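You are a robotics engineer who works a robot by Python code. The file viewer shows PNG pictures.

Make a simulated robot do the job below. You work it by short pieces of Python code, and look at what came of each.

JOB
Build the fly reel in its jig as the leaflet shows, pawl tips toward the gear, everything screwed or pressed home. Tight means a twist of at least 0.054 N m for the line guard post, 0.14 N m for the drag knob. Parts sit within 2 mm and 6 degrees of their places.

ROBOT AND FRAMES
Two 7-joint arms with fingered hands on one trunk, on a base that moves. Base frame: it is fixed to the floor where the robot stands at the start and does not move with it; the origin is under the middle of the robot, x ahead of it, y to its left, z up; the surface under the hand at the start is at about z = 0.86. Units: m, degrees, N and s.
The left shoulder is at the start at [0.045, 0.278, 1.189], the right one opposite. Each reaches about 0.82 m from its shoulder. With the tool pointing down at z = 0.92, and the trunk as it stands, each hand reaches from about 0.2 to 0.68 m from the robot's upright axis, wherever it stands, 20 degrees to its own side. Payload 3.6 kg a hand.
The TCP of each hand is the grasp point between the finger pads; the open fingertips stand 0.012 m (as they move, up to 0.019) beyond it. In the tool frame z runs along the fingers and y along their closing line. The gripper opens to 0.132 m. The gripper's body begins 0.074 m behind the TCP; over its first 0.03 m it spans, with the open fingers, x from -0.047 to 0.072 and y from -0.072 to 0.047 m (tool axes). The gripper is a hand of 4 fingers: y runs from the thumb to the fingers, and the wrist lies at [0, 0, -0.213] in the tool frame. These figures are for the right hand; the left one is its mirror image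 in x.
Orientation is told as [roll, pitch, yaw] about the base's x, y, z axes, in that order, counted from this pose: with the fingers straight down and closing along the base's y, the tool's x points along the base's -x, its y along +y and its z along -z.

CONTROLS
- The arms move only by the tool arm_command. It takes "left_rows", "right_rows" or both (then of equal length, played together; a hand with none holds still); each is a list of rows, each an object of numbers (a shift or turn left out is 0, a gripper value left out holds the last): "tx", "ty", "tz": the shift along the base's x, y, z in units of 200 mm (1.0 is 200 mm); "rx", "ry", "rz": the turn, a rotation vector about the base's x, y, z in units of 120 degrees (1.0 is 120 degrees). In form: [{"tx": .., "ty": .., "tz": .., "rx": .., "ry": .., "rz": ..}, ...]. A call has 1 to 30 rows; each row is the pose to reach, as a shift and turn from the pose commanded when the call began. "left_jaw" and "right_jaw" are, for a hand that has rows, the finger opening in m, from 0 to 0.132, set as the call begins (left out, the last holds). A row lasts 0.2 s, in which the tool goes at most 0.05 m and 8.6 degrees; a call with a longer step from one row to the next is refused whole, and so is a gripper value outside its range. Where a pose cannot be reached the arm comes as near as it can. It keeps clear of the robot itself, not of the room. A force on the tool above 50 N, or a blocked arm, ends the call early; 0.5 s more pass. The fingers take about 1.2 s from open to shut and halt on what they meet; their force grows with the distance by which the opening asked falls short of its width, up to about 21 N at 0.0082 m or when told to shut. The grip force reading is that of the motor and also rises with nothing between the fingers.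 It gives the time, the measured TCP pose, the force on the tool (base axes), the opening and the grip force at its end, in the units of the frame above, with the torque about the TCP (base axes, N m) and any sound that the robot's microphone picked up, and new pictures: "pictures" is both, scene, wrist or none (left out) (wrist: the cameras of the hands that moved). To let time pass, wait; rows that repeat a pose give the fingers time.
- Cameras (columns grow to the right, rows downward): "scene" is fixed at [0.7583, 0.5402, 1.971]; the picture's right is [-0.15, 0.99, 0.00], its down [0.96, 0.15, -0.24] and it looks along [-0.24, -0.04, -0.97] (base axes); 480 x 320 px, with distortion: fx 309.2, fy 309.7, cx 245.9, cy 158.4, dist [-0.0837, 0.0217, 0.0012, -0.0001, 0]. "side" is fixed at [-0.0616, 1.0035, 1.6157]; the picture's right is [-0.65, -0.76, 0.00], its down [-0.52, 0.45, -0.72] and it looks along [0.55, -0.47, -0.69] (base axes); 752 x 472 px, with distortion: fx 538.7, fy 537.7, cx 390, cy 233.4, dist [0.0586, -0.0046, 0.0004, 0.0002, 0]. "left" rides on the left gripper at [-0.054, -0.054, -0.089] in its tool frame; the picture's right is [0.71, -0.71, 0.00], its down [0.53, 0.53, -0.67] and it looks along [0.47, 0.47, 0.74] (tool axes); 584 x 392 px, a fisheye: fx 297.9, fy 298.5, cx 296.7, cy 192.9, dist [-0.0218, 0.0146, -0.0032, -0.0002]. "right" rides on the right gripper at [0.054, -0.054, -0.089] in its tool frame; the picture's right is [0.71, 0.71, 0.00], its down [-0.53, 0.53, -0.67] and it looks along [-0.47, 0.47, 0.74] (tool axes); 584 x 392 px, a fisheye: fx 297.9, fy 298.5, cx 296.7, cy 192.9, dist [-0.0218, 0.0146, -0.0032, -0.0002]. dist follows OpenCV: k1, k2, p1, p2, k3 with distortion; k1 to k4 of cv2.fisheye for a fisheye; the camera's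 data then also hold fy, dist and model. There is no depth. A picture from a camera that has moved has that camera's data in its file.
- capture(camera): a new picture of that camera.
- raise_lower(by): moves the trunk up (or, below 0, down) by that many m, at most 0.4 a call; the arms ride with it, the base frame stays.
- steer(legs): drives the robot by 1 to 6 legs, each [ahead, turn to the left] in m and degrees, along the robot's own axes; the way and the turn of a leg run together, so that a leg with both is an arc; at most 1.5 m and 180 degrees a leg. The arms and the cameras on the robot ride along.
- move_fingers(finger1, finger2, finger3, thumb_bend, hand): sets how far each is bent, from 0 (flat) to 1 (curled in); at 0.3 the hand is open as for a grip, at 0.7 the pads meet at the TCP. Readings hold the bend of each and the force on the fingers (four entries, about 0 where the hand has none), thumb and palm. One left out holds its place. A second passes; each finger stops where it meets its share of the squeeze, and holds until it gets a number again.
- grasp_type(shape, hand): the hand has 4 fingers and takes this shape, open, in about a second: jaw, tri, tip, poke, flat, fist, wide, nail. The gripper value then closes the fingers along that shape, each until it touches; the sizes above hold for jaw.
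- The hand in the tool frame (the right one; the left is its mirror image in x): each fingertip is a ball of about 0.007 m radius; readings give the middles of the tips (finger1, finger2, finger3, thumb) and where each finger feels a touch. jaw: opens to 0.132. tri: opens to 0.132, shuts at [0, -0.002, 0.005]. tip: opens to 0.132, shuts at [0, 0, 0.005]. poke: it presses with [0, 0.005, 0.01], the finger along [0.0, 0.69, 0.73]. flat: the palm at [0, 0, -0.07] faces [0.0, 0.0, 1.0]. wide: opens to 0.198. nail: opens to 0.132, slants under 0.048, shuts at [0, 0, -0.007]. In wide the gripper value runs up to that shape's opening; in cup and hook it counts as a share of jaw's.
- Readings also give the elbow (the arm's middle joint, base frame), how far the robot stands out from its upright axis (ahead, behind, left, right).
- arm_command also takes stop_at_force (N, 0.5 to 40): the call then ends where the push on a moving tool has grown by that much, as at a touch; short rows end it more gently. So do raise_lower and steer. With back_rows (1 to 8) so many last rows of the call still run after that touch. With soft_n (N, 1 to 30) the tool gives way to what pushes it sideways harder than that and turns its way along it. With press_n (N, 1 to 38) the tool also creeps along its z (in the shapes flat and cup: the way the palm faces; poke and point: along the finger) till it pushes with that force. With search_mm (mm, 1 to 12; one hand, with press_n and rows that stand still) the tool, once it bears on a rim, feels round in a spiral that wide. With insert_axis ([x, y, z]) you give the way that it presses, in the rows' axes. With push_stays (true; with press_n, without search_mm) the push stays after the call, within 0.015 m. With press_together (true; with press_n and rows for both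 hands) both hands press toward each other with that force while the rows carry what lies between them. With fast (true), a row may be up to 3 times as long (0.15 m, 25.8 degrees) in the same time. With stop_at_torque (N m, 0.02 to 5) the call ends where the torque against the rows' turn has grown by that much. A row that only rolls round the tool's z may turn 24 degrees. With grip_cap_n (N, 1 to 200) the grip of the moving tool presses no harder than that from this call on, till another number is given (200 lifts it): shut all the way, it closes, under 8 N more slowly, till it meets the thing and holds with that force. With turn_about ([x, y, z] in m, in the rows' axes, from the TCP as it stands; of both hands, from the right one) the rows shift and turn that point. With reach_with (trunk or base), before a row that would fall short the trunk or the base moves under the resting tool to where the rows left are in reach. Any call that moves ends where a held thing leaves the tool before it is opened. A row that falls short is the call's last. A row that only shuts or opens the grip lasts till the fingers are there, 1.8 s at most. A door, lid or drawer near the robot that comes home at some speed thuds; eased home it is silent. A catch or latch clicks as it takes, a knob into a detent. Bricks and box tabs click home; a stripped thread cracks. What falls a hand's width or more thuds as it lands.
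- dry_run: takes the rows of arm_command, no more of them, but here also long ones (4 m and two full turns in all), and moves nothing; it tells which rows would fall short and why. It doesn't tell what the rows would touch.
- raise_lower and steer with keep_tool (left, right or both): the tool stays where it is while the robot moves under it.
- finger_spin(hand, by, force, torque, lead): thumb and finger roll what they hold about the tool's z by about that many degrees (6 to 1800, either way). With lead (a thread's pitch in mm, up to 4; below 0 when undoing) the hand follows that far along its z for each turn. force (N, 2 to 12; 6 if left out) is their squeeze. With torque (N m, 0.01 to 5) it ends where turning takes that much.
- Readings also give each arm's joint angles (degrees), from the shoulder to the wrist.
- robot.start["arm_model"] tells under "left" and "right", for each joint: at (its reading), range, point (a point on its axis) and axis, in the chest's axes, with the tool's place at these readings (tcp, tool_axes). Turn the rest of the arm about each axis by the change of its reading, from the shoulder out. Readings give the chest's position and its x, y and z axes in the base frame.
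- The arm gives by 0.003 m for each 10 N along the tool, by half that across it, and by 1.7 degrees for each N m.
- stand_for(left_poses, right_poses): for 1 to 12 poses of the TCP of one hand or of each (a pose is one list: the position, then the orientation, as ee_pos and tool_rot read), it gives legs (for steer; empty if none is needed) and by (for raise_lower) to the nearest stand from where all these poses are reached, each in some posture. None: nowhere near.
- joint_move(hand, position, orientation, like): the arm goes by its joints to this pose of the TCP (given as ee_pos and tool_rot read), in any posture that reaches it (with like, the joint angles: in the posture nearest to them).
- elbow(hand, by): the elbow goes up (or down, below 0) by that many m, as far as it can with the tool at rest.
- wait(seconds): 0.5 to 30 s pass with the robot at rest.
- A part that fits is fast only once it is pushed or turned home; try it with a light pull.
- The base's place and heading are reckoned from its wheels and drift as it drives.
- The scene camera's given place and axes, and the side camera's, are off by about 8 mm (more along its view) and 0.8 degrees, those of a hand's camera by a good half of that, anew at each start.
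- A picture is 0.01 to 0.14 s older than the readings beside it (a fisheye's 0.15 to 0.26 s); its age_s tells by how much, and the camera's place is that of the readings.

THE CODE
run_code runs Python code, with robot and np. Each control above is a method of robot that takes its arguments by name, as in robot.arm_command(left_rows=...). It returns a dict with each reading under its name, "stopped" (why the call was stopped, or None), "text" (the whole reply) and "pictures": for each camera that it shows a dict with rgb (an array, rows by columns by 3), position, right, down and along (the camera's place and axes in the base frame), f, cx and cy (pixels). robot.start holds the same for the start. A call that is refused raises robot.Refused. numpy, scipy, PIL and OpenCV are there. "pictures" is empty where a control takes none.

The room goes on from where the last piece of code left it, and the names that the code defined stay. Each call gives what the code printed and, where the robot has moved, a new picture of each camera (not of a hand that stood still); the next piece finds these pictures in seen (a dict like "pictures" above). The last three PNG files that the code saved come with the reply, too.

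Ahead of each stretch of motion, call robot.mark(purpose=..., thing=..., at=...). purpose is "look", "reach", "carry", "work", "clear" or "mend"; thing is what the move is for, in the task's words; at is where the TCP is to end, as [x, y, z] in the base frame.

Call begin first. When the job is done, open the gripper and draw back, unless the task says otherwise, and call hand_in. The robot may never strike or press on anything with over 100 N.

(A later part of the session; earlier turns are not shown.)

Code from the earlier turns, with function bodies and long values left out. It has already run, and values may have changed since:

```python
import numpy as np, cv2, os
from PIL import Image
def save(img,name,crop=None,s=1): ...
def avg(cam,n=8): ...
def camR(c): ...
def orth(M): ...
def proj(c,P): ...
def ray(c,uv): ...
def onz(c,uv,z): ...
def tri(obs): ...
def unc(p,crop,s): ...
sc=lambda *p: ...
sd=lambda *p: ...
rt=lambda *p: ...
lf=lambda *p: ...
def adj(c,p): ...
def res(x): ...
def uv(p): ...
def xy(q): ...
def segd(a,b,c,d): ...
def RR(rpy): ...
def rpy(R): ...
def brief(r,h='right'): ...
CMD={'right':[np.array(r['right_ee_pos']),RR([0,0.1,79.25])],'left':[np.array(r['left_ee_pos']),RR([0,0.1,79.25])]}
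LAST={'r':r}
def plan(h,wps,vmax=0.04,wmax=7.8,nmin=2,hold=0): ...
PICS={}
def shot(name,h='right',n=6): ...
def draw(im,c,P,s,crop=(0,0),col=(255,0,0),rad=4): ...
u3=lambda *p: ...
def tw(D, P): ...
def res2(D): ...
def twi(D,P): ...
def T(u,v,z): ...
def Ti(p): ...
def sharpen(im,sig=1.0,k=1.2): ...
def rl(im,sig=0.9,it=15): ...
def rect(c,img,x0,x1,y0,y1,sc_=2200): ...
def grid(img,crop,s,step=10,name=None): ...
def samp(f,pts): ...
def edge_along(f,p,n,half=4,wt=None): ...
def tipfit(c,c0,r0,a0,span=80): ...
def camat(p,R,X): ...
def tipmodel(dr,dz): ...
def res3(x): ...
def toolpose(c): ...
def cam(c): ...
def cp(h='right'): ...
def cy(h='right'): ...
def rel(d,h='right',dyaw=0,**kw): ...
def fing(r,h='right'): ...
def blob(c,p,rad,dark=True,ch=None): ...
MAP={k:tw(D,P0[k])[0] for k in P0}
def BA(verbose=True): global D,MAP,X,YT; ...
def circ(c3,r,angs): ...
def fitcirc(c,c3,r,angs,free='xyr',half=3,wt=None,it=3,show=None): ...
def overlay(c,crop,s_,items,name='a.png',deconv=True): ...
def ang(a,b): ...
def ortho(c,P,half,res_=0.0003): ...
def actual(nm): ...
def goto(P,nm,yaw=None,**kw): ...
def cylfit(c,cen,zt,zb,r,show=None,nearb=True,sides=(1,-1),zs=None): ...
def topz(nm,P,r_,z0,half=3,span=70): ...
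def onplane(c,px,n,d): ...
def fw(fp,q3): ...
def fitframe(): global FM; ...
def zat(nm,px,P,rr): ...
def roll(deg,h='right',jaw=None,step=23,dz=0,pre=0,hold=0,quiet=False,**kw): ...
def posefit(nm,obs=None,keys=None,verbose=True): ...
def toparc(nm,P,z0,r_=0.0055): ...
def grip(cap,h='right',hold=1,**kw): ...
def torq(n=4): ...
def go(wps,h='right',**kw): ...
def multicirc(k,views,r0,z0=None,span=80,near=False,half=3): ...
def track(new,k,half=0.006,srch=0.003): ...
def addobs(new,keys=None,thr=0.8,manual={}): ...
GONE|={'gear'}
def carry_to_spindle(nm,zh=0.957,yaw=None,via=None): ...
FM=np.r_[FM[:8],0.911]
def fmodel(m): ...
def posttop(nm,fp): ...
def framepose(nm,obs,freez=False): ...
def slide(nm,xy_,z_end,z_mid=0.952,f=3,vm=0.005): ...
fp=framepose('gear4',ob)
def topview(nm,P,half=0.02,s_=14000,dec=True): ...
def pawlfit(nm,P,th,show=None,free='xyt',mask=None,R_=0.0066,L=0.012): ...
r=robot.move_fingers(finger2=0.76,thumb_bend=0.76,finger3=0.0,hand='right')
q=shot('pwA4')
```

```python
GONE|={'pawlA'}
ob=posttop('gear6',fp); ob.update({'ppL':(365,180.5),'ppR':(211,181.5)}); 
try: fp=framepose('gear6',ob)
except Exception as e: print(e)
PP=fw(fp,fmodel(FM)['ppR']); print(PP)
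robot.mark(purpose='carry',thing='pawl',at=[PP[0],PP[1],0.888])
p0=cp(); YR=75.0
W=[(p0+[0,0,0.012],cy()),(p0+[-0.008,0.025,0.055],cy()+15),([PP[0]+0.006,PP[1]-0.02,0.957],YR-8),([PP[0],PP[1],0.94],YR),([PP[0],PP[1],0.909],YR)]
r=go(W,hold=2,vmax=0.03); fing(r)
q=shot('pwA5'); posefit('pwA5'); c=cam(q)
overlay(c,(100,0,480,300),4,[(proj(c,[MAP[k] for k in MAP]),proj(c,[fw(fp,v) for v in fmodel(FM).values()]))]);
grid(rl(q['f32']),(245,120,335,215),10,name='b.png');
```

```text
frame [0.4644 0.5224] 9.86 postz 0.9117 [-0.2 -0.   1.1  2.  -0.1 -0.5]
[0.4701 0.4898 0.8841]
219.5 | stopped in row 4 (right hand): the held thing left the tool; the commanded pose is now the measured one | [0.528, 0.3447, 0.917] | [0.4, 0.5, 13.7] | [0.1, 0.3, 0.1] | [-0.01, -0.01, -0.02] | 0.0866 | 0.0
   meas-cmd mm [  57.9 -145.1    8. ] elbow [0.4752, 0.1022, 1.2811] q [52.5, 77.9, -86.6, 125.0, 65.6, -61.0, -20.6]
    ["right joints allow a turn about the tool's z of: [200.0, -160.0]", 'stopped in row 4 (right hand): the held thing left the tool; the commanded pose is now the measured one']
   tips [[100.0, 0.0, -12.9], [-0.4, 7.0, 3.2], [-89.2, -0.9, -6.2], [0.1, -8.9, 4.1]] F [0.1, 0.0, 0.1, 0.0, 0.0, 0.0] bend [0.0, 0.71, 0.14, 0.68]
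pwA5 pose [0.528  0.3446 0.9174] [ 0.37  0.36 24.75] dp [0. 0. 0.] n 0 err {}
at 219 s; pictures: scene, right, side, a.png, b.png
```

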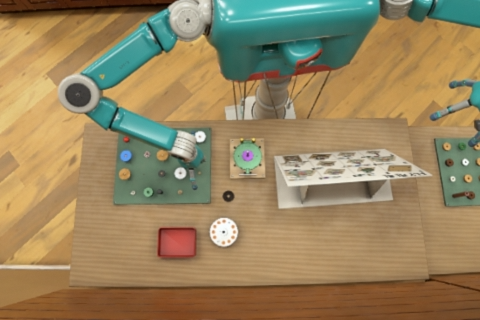

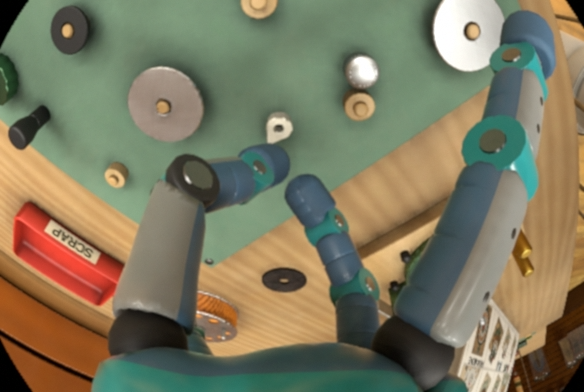

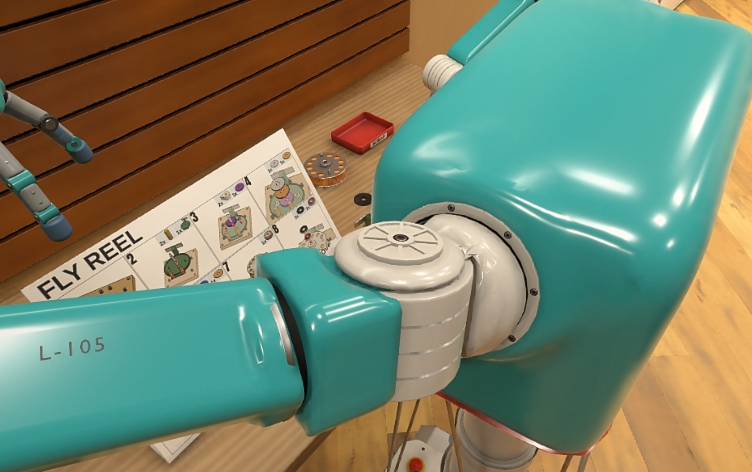

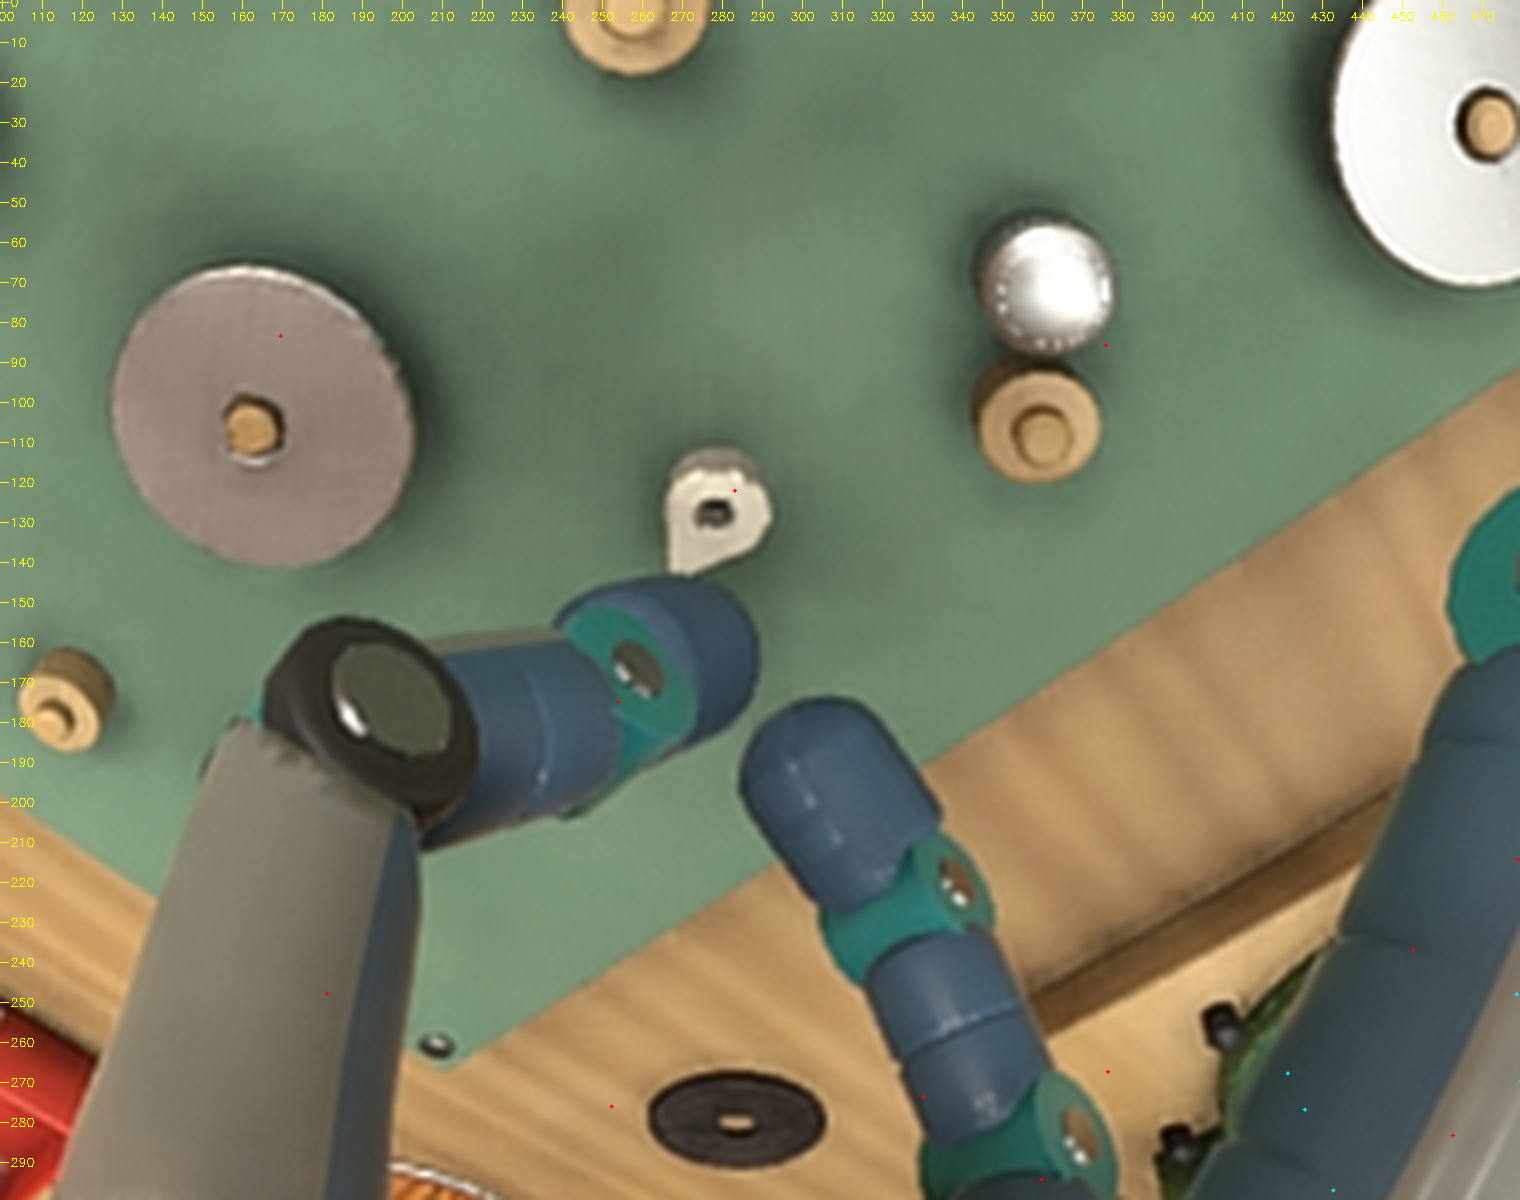

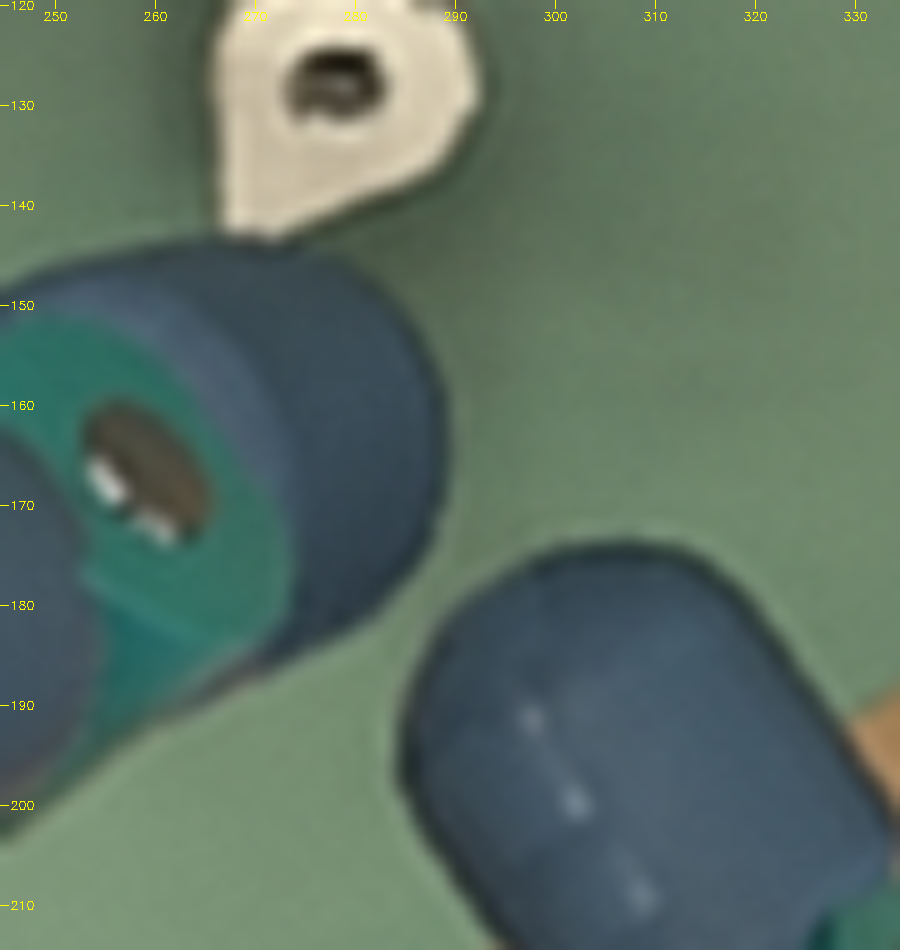

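```python
def resync(r,h='right'):
    e=r[h+'_tool_rot']; y=e[2]+360*np.round((CMD[h+'yaw']-e[2])/360) if abs(((CMD[h+'yaw']-e[2]+180)%360)-180)<30 else e[2]
    CMD[h]=[np.array(r[h+'_ee_pos']),RR(e)]; CMD[h+'yaw']=y
resync(r); q=PICS['pwA5']; q['cmd']=(cp(),CMD['right'][1].copy()); q.pop('pose',None); GONE-={'pawlA'}
posefit('pwA5',keys=['steelA','steelB','spring','blackw','matscrew_FL','peg4']); 
c=cam('pwA5'); P=onz(c,(278,127.7),0.8762); fA=pawlfit('pwA5',P,33,mask=lambda p:p[:,1]<140); print(P,fA)
robot.mark(purpose='mend',thing='pawl',at=[fA[0][0],fA[0][1],0.876])
robot.arm_command(right_rows=[dict(tx=0.0)],grip_cap_n=200)
r=robot.grasp_type(shape='nail',hand='right'); LAST['r']=r; fing(r)
r=goto([fA[0][0],fA[0][1],0.895],'pwA5',yaw=fA[1]-25,jaw=0.023,vmax=0.006,hold=3); fing(r)
q=shot('pwA6'); posefit('pwA6',keys=['steelA','steelB','spring','blackw','matscrew_FL','peg4','peg3']); sh=[]; fA=pawlfit('pwA6',fA[0],fA[1],sh); print(fA,fA[0]-actual('pwA6'))
overlay(cam(q),(170,90,410,260),6,sh);
```

```text
pwA5 pose [0.5267 0.3449 0.9172] [ 0.29  0.62 13.68] dp [-1.2  0.3 -0.2] n 6 err {'steelA': 0.9, 'steelB': 1.3, 'spring': 0.4, 'blackw': 0.5, 'matscrew_FL': 0.3, 'peg4': 0.1}
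[0.5292 0.3389 0.8762] (array([0.5289, 0.3393, 0.8762]), np.float64(25.8), np.float64(-0.32), 0.16)
   tips [[96.0, 0.7, -10.0], [-0.1, 71.0, 5.8], [-96.0, -0.3, -10.5], [-0.2, -71.1, 5.7]] F [0.0, 0.0, 0.0, 0.1, 0.0, 0.1] bend [0.05, 0.31, 0.05, 0.32]
223.4 | None | [0.5299, 0.3401, 0.8958] | [0.0, -0.1, 0.8] | [0.5, -0.1, 0.3] | [0.01, 0.01, 0.02] | 0.0271 | 1.3
   meas-cmd mm [-0.2  1.   1. ] elbow [0.4723, 0.104, 1.2659] q [48.9, 76.1, -85.7, 122.3, 62.4, -60.1, -8.1]
    ["right joints allow a turn about the tool's z of: [190.0, -190.0]"]
   tips [[95.5, -0.1, -9.1], [-0.2, 17.7, -7.4], [-96.0, -0.3, -10.5], [0.2, -22.2, -7.0]] F [0.1, 0.0, 0.0, 0.0, 0.0, 0.0] bend [0.05, 0.68, 0.06, 0.55]
pwA6 pose [0.5289 0.3399 0.8958] [-0.05 -0.02  0.78] dp [-0.4  0.4 -0.1] n 4 err {'spring': 0.1, 'blackw': 0.2, 'matscrew_FL': 0.1, 'peg3': 0.4}
(array([0.5286, 0.3392, 0.8762]), np.float64(26.1), np.float64(-0.24), 0.15) [-0.0003 -0.0007 -0.0196]
at 223 s; pictures: scene, right, side, a.png
```

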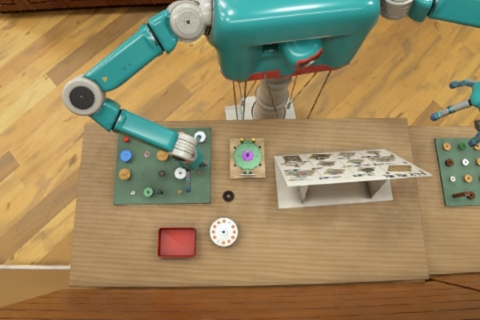

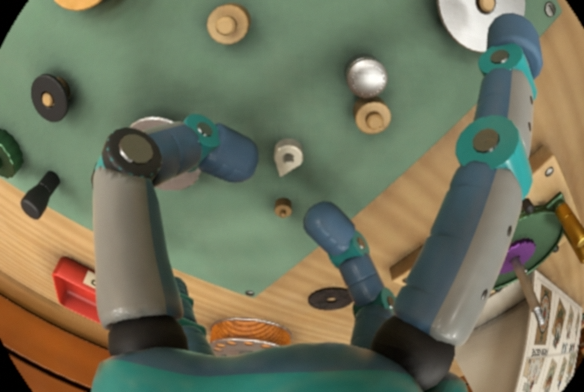

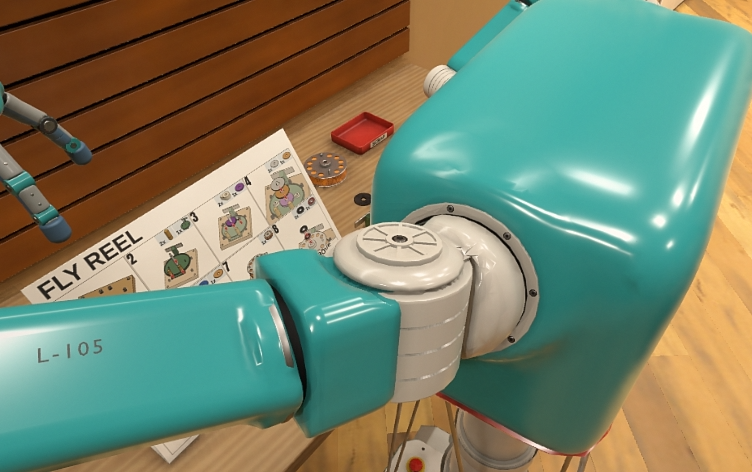

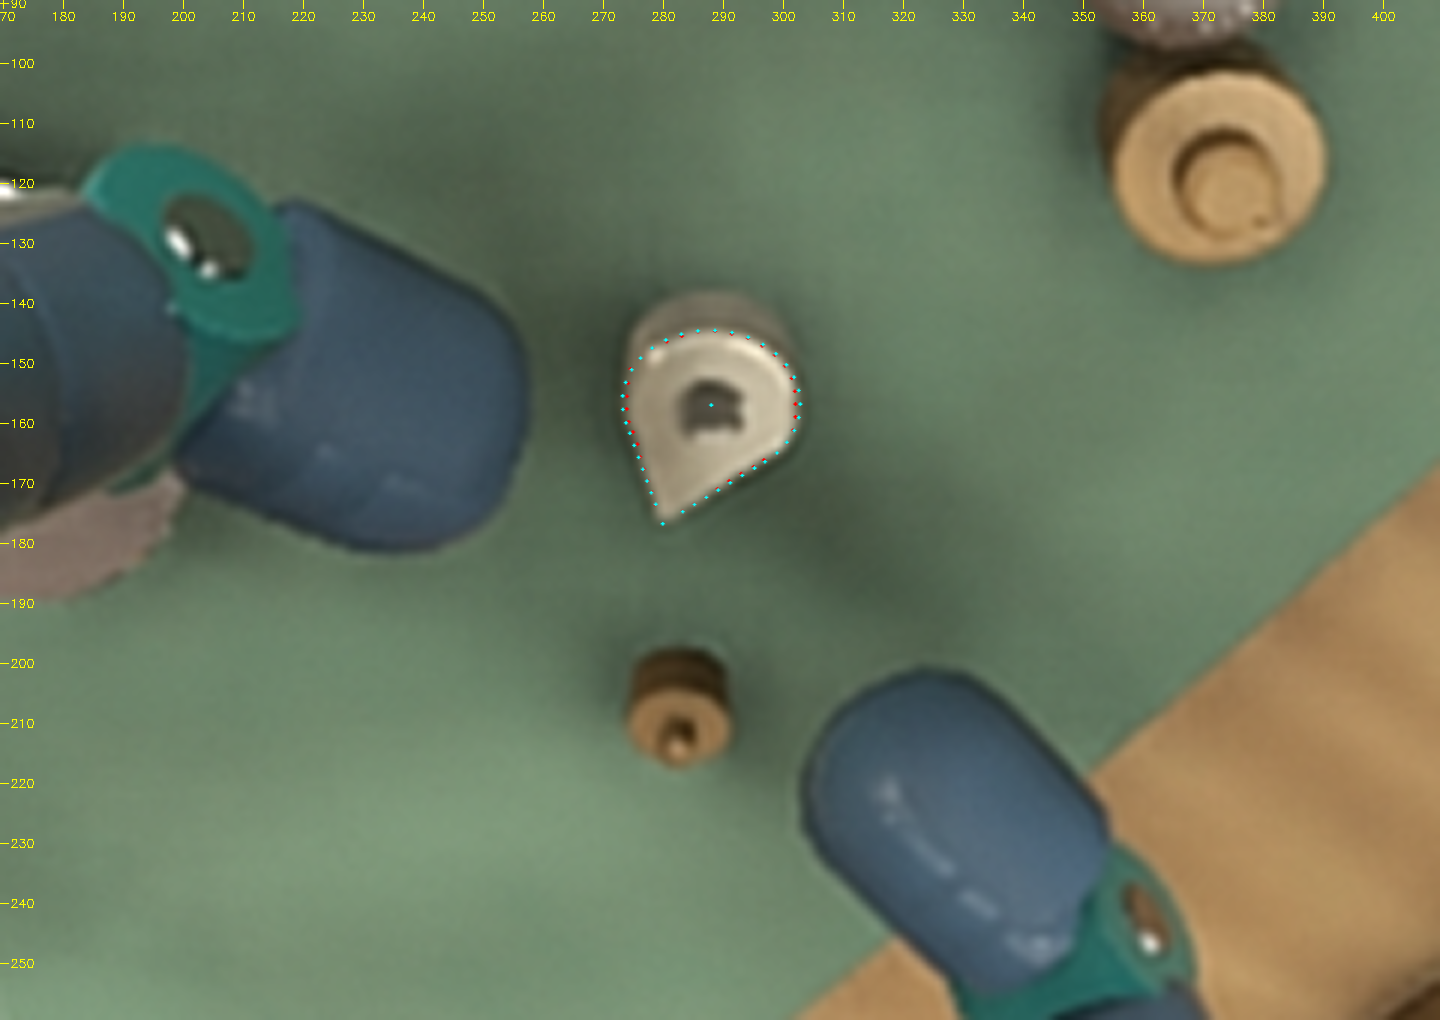

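```python
def clearance(P,yaw,rs=(0.084,0.096,0.102)):
    parts={k:(MAP[k],r_) for k,r_ in [('steelA',.0205),('steelB',.0205),('corkA',.0207),('corkB',.0207),('corkC',.0207),('blue',.0207),('spring',.013),('knob',.016),('handle',.008),('cap',.0105),('weight',.008),('peg4',.008),('peg3',.005),('gear',.009),('bearA',.01),('bearB',.01)] if k not in GONE or k in('gear','knob','handle','weight') and k not in USED}
    out=[]
    for a,rr in [(yaw,rs),(yaw+180,rs),(yaw+90,(0.02,0.03,0.04)),(yaw-90,(0.02,0.03,0.04))]:
        pts=np.array(P[:2])+np.array(rr)[:,None]*[np.cos(np.radians(a)),np.sin(np.radians(a))]
        dd={k:np.linalg.norm(pts-v[0][:2],axis=1).min()-v[1]-0.0077 for k,v in parts.items() if np.linalg.norm(v[0][:2]-P[:2])>0.005}; k=min(dd,key=dd.get); out.append((k,round(dd[k]*1000,1)))
    return out
USED=set()
for y in (52,56,59,61,64): print(y,clearance(fA[0],y))
r=goto([fA[0][0],fA[0][1],0.884],'pwA6',yaw=60,vmax=0.006,hold=2); fing(r)
q=shot('pwA7'); posefit('pwA7',keys=['steelA','steelB','spring','blackw','matscrew_FL','matscrew_NL','jscrNR','corkA','peg4','peg3']); sh=[]; fA=pawlfit('pwA7',fA[0],fA[1],sh); print(fA,fA[0]-actual('pwA7'))
overlay(cam(q),(90,20,510,280),4,sh);
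```

```text
52 [('peg3', np.float64(38.0)), ('corkA', np.float64(4.0)), ('weight', np.float64(19.5)), ('steelB', np.float64(-6.7))]
56 [('peg3', np.float64(39.0)), ('gear', np.float64(6.8)), ('weight', np.float64(16.9)), ('steelB', np.float64(-5.2))]
59 [('peg3', np.float64(39.9)), ('gear', np.float64(5.2)), ('weight', np.float64(14.8)), ('steelB', np.float64(-3.7))]
61 [('peg3', np.float64(40.5)), ('gear', np.float64(4.5)), ('weight', np.float64(13.4)), ('steelB', np.float64(-2.7))]
64 [('peg3', np.float64(41.6)), ('gear', np.float64(4.0)), ('weight', np.float64(11.3)), ('steelB', np.float64(-1.0))]
225.7 | None | [0.528, 0.3394, 0.8834] | [-0.2, -0.1, 59.9] | [0.6, 0.4, -1.5] | [-0.05, -0.02, 0.0] | 0.0226 | 0.0
   meas-cmd mm [-1.8  1.   0.3] elbow [0.4837, 0.1156, 1.2776] q [55.5, 75.3, -95.8, 121.3, 61.2, -55.0, -64.2]
    ["right joints allow a turn about the tool's z of: [290.0, -130.0]"]
   tips [[93.7, 0.5, -6.7], [-0.2, 17.7, -7.4], [-97.9, -0.6, -9.5], [1.1, -18.9, -6.0]] F [0.0, 0.0, 0.1, 0.0, 0.1, 0.0] bend [0.07, 0.69, 0.05, 0.57]
pwA7 pose [0.5275 0.3384 0.8841] [-0.18 -0.08 59.75] dp [-0.8 -0.4  0.6] n 3 err {'matscrew_FL': 1.1, 'peg4': 0.1, 'peg3': 2.7}
(array([0.5279, 0.3398, 0.8762]), np.float64(28.2), np.float64(-0.24), 0.2) [ 0.0003  0.0014 -0.0079]
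at 226 s; pictures: scene, right, side, a.png
```

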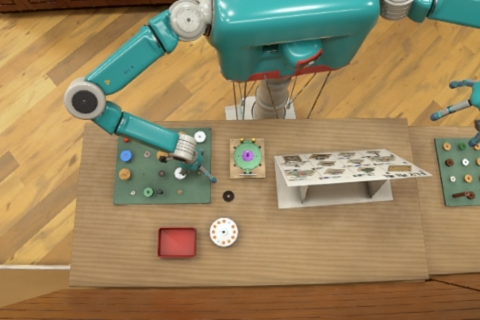

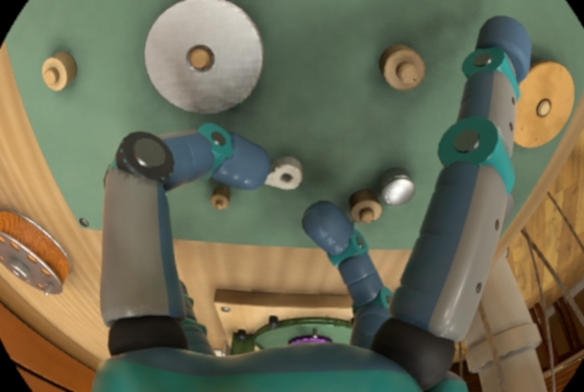

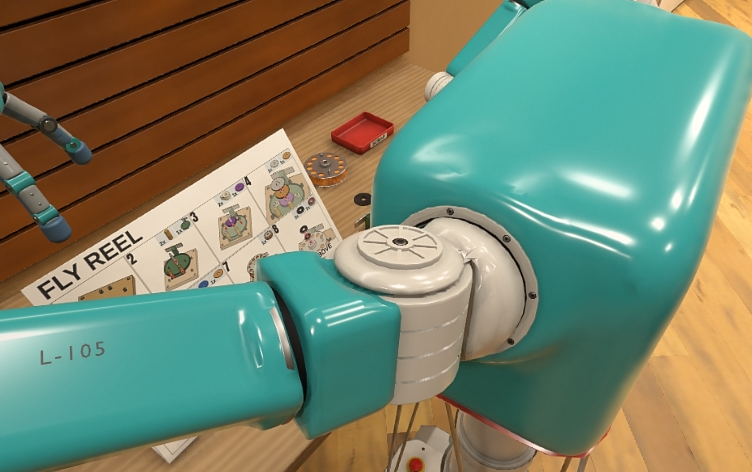

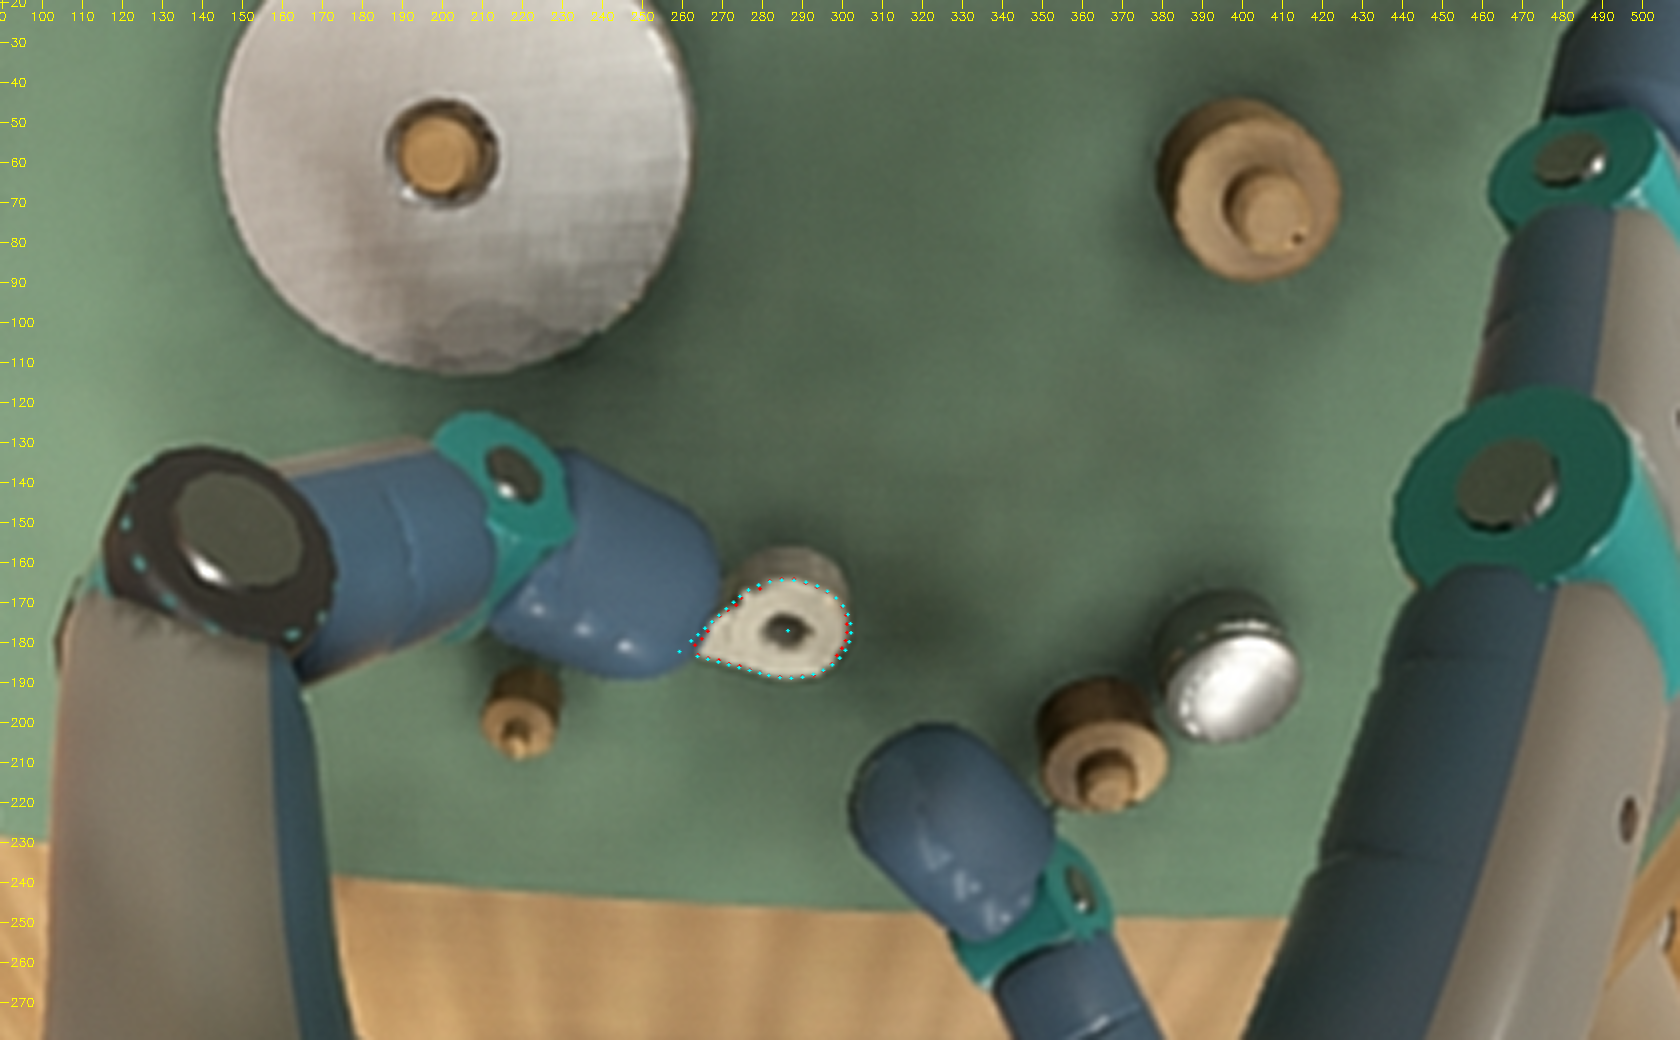

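```python
r=rel([0.0,0.0017,-0.008],vmax=0.004,stop_at_force=3); fing(r)
r=robot.arm_command(right_rows=[dict(tx=0.0)]*3,press_n=3); LAST['r']=r; brief(r); fing(r); print(r.get('right_touch')); print([l for l in r['text'].split('\n') if not l.startswith(('left_','right_','time','trunk travel','robot x','stands out','chest'))])
resync(r); q=shot('pwA8'); overlay(cam(q),(190,100,390,260),6,[]);
```

```text
226.9 | None | [0.5286, 0.3397, 0.8752] | [-0.2, 0.1, 59.7] | [-0.1, 0.9, 0.3] | [-0.01, 0.0, -0.02] | 0.0226 | 0.1
   meas-cmd mm [-1.2 -0.4  0.1] elbow [0.4864, 0.1198, 1.2692] q [54.8, 74.0, -95.8, 120.1, 60.5, -54.6, -63.8]
    ["right joints allow a turn about the tool's z of: [300.0, -130.0]"]
   tips [[93.7, 0.5, -6.7], [-0.2, 17.7, -7.4], [-97.9, -0.6, -9.5], [1.1, -18.9, -6.0]] F [0.0, 0.1, 0.0, 0.1, 0.1, 0.0] bend [0.07, 0.69, 0.05, 0.57]
227.9 | None | [0.5293, 0.3412, 0.8719] | [-0.3, 0.1, 59.7] | [0.4, 0.7, 0.6] | [0.01, -0.03, -0.01] | 0.0226 | 0.1
   tips [[93.7, 0.5, -6.7], [-0.2, 17.7, -7.4], [-97.9, -0.6, -9.5], [1.1, -18.9, -6.0]] F [0.0, 0.0, 0.1, 0.0, 0.0, 0.0] bend [0.07, 0.69, 0.05, 0.57]
None
["right joints allow a turn about the tool's z of: [320.0, -130.0]"]
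at 228 s; pictures: scene, right, side, a.png
```

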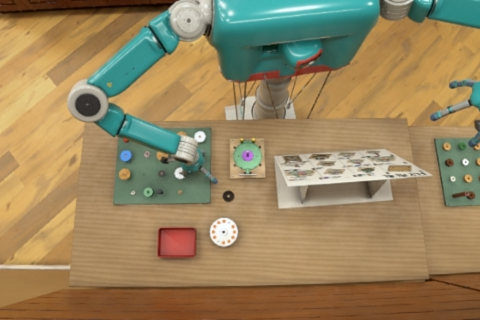

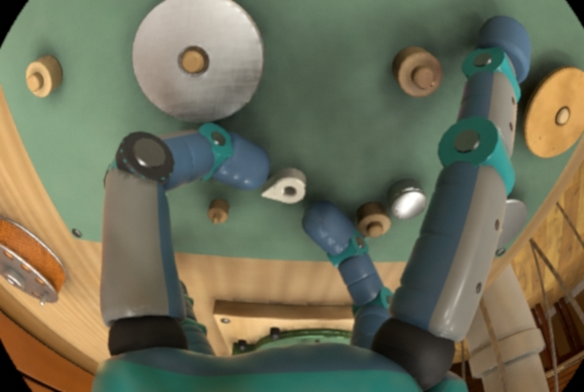

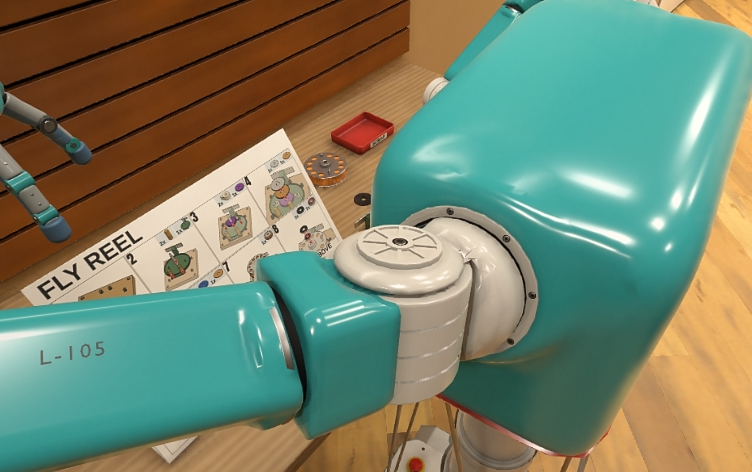

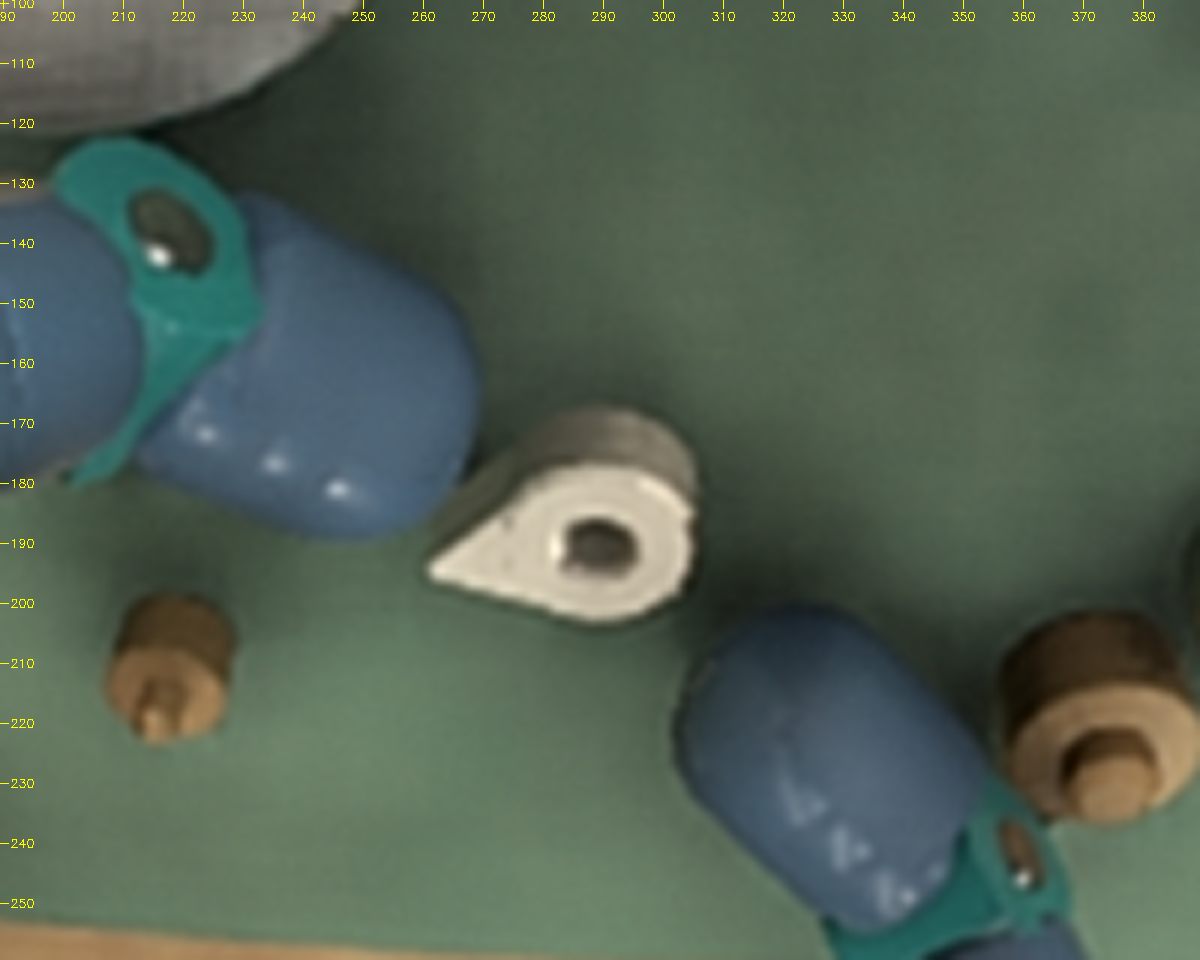

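```python
row=dict(tx=-0.0004/0.2,ty=-0.0007/0.2)
r=robot.arm_command(right_rows=[row]*5,press_n=3); LAST['r']=r; brief(r); fing(r); print(r.get('right_touch'))
resync(r); q=shot('pwA8'); a=overlay(cam(q),(210,120,370,250),5,[],name=None)
Image.fromarray(a).save('a.png')
```

```text
229.1 | None | [0.5294, 0.3415, 0.8698] | [-0.2, 0.1, 59.6] | [1.0, 1.1, 2.6] | [0.03, 0.1, -0.06] | 0.023 | 0.1
   tips [[93.7, 0.5, -6.7], [-0.2, 17.7, -7.4], [-97.9, -0.6, -9.5], [0.5, -18.2, -7.0]] F [0.0, 2.6, 0.0, 0.1, 0.0, 0.1] bend [0.07, 0.69, 0.05, 0.57]
[None, [0.0061, 0.0369, -0.0077], None, None]
at 229 s; pictures: scene, side, a.png
```

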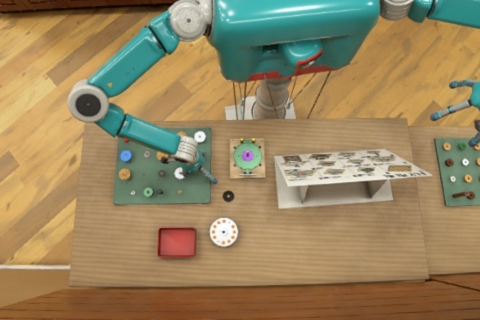

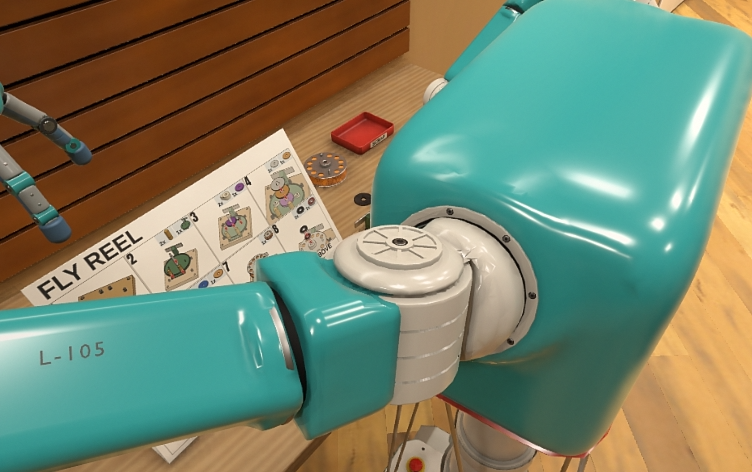

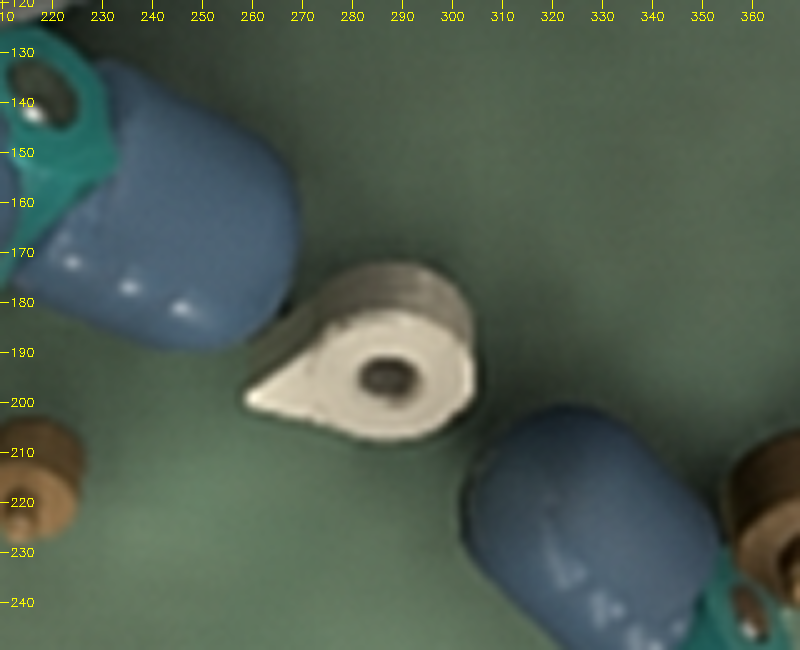

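```python
r=robot.arm_command(right_rows=[dict(tx=0.0)]*3,right_jaw=0.0,grip_cap_n=5,press_n=3); LAST['r']=r; brief(r); fing(r); print(r.get('right_touch'))
resync(r); q=shot('pwA9'); overlay(cam(q),(210,120,370,250),6,[]);
```

```text
230.8 | None | [0.529, 0.3404, 0.8693] | [-0.3, 0.3, 59.7] | [-0.7, -0.8, 2.2] | [-0.21, 0.15, -0.02] | 0.0108 | 5.3
   tips [[92.2, 0.2, -5.5], [0.6, 10.7, -8.3], [-84.2, 0.1, -0.9], [-0.1, -10.9, -7.0]] F [2.7, 3.3, 0.1, 0.1, 3.2, 0.0] bend [0.1, 0.73, 0.19, 0.61]
[[0.0922, -0.0003, 0.0002], [0.0, 0.0059, -0.008], None, [0.0, -0.0064, -0.008]]
at 231 s; pictures: scene, right, side, a.png
```

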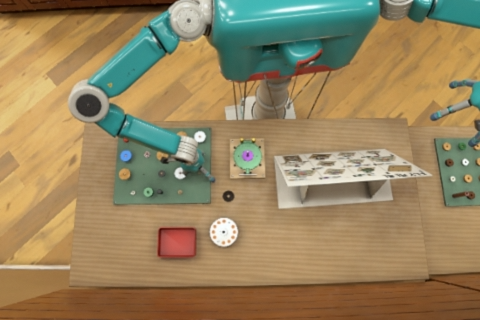

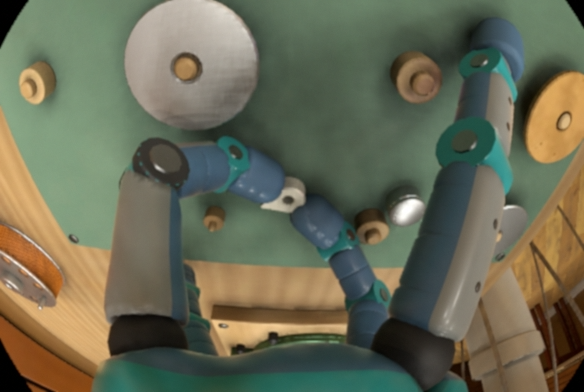

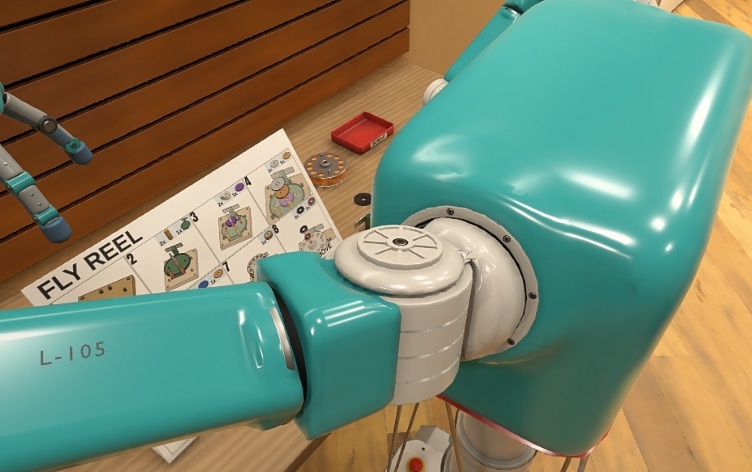

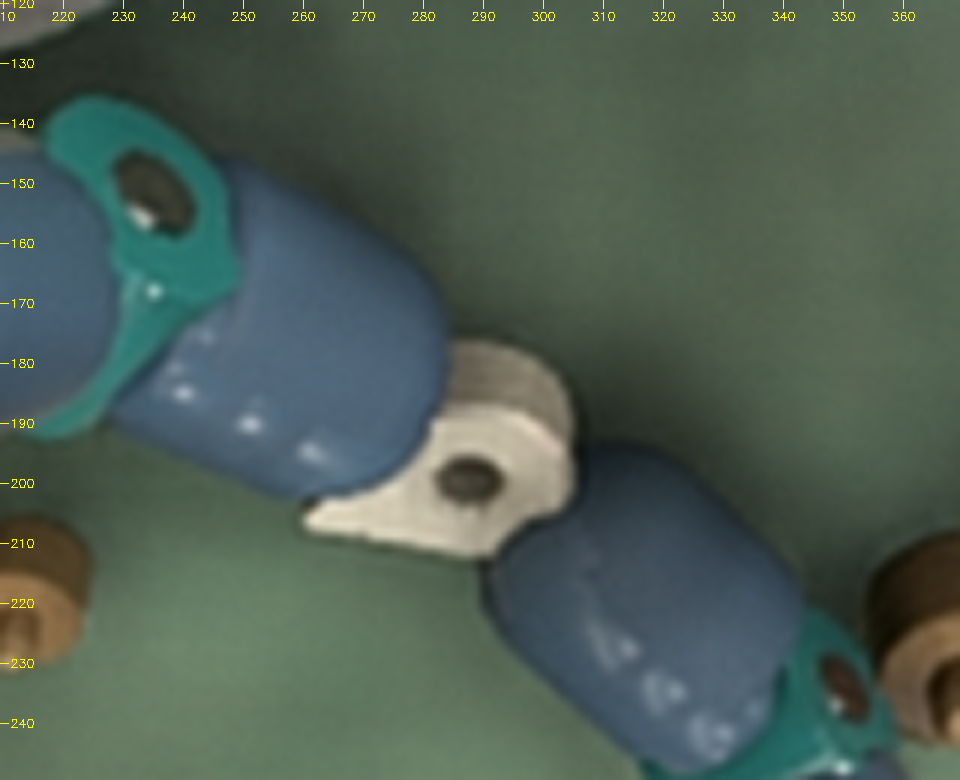

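```python
r=rel([0,0,0.024],vmax=0.007,hold=1); fing(r); print(r.get('right_touch'))
q=shot('pwA10'); overlay(cam(q),(210,120,370,250),6,[]);
```

```text
232.3 | None | [0.529, 0.3405, 0.8925] | [0.1, -0.1, 59.8] | [-0.7, 0.3, -0.3] | [-0.03, 0.02, 0.0] | 0.0108 | 4.8
   meas-cmd mm [ 0.   0.1 -0.8] elbow [0.4824, 0.1126, 1.2805] q [56.2, 76.1, -95.1, 122.3, 62.8, -55.8, -64.7]
    ["right joints allow a turn about the tool's z of: [250.0, -130.0]"]
   tips [[87.0, -0.2, -2.5], [0.6, 10.7, -8.3], [-79.1, 0.2, 2.1], [-0.1, -10.9, -7.0]] F [0.0, 3.2, 0.1, 0.0, 3.3, 0.0] bend [0.15, 0.73, 0.24, 0.61]
[None, [0.0002, 0.0051, -0.0082], None, [0.0003, -0.0055, -0.0086]]
at 232 s; pictures: scene, right, side, a.png
```

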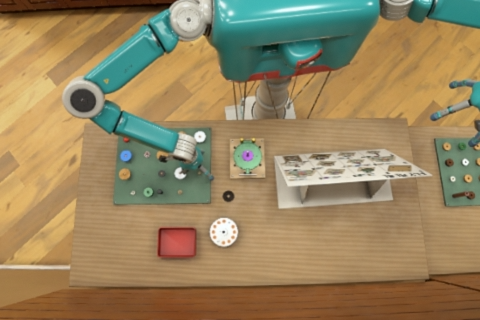

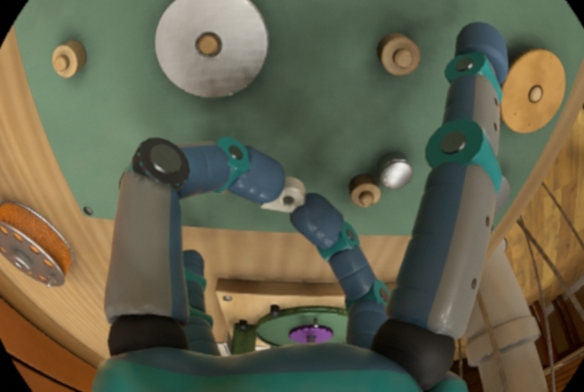

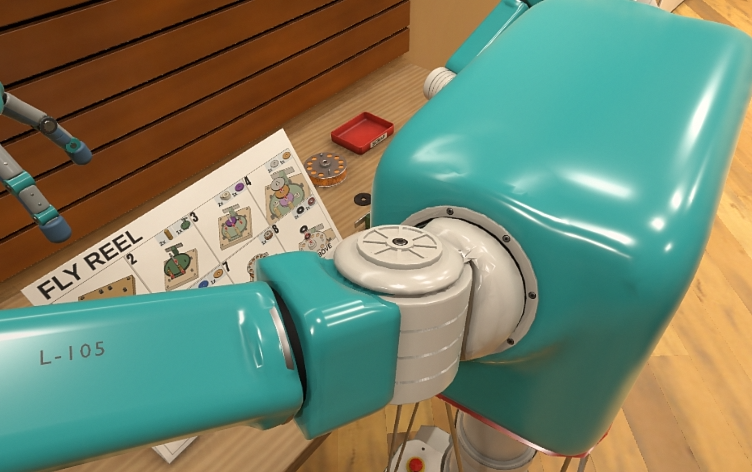

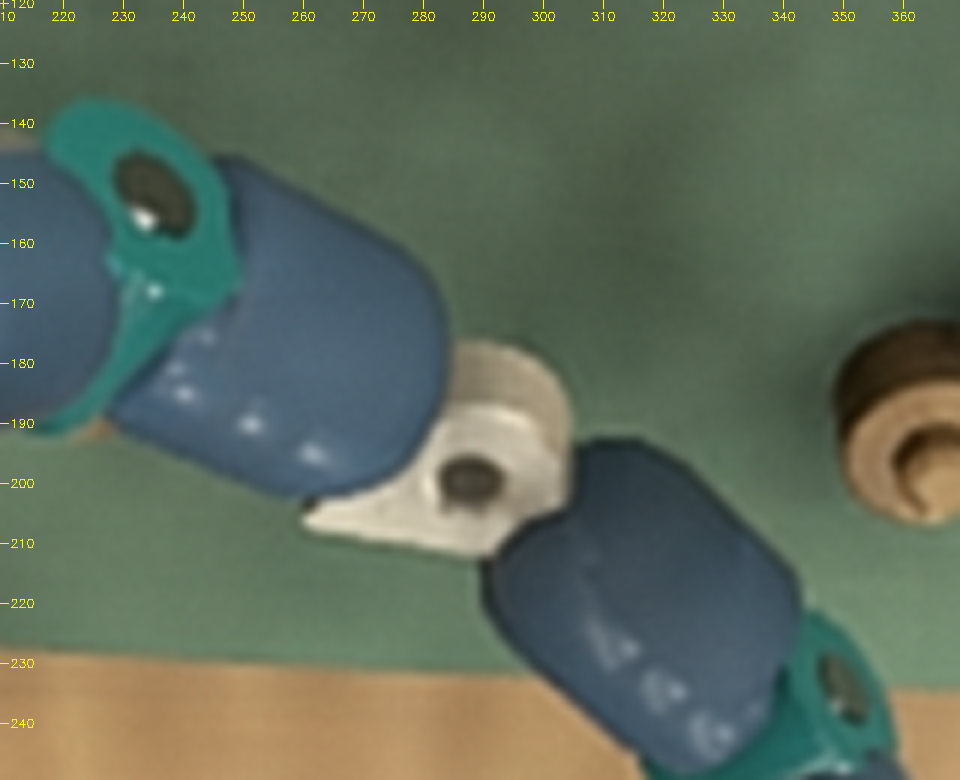

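```python
r=robot.arm_command(right_rows=[dict(tx=0.0)]*4,right_jaw=0.0065); LAST['r']=r; brief(r); fing(r); print(r.get('right_touch'))
```

```text
233.3 | None | [0.5289, 0.3406, 0.8924] | [0.1, -0.1, 59.8] | [0.6, -0.2, -0.2] | [0.03, -0.01, 0.03] | 0.0108 | 4.8
   tips [[87.0, -0.2, -2.5], [0.6, 10.7, -8.3], [-79.1, 0.2, 2.1], [-0.1, -10.9, -7.0]] F [0.1, 3.3, 0.0, 0.1, 3.3, 0.0] bend [0.15, 0.73, 0.24, 0.61]
[None, [0.0001, 0.0061, -0.0082], None, [0.0001, -0.006, -0.0084]]
at 233 s; pictures: scene, side
```

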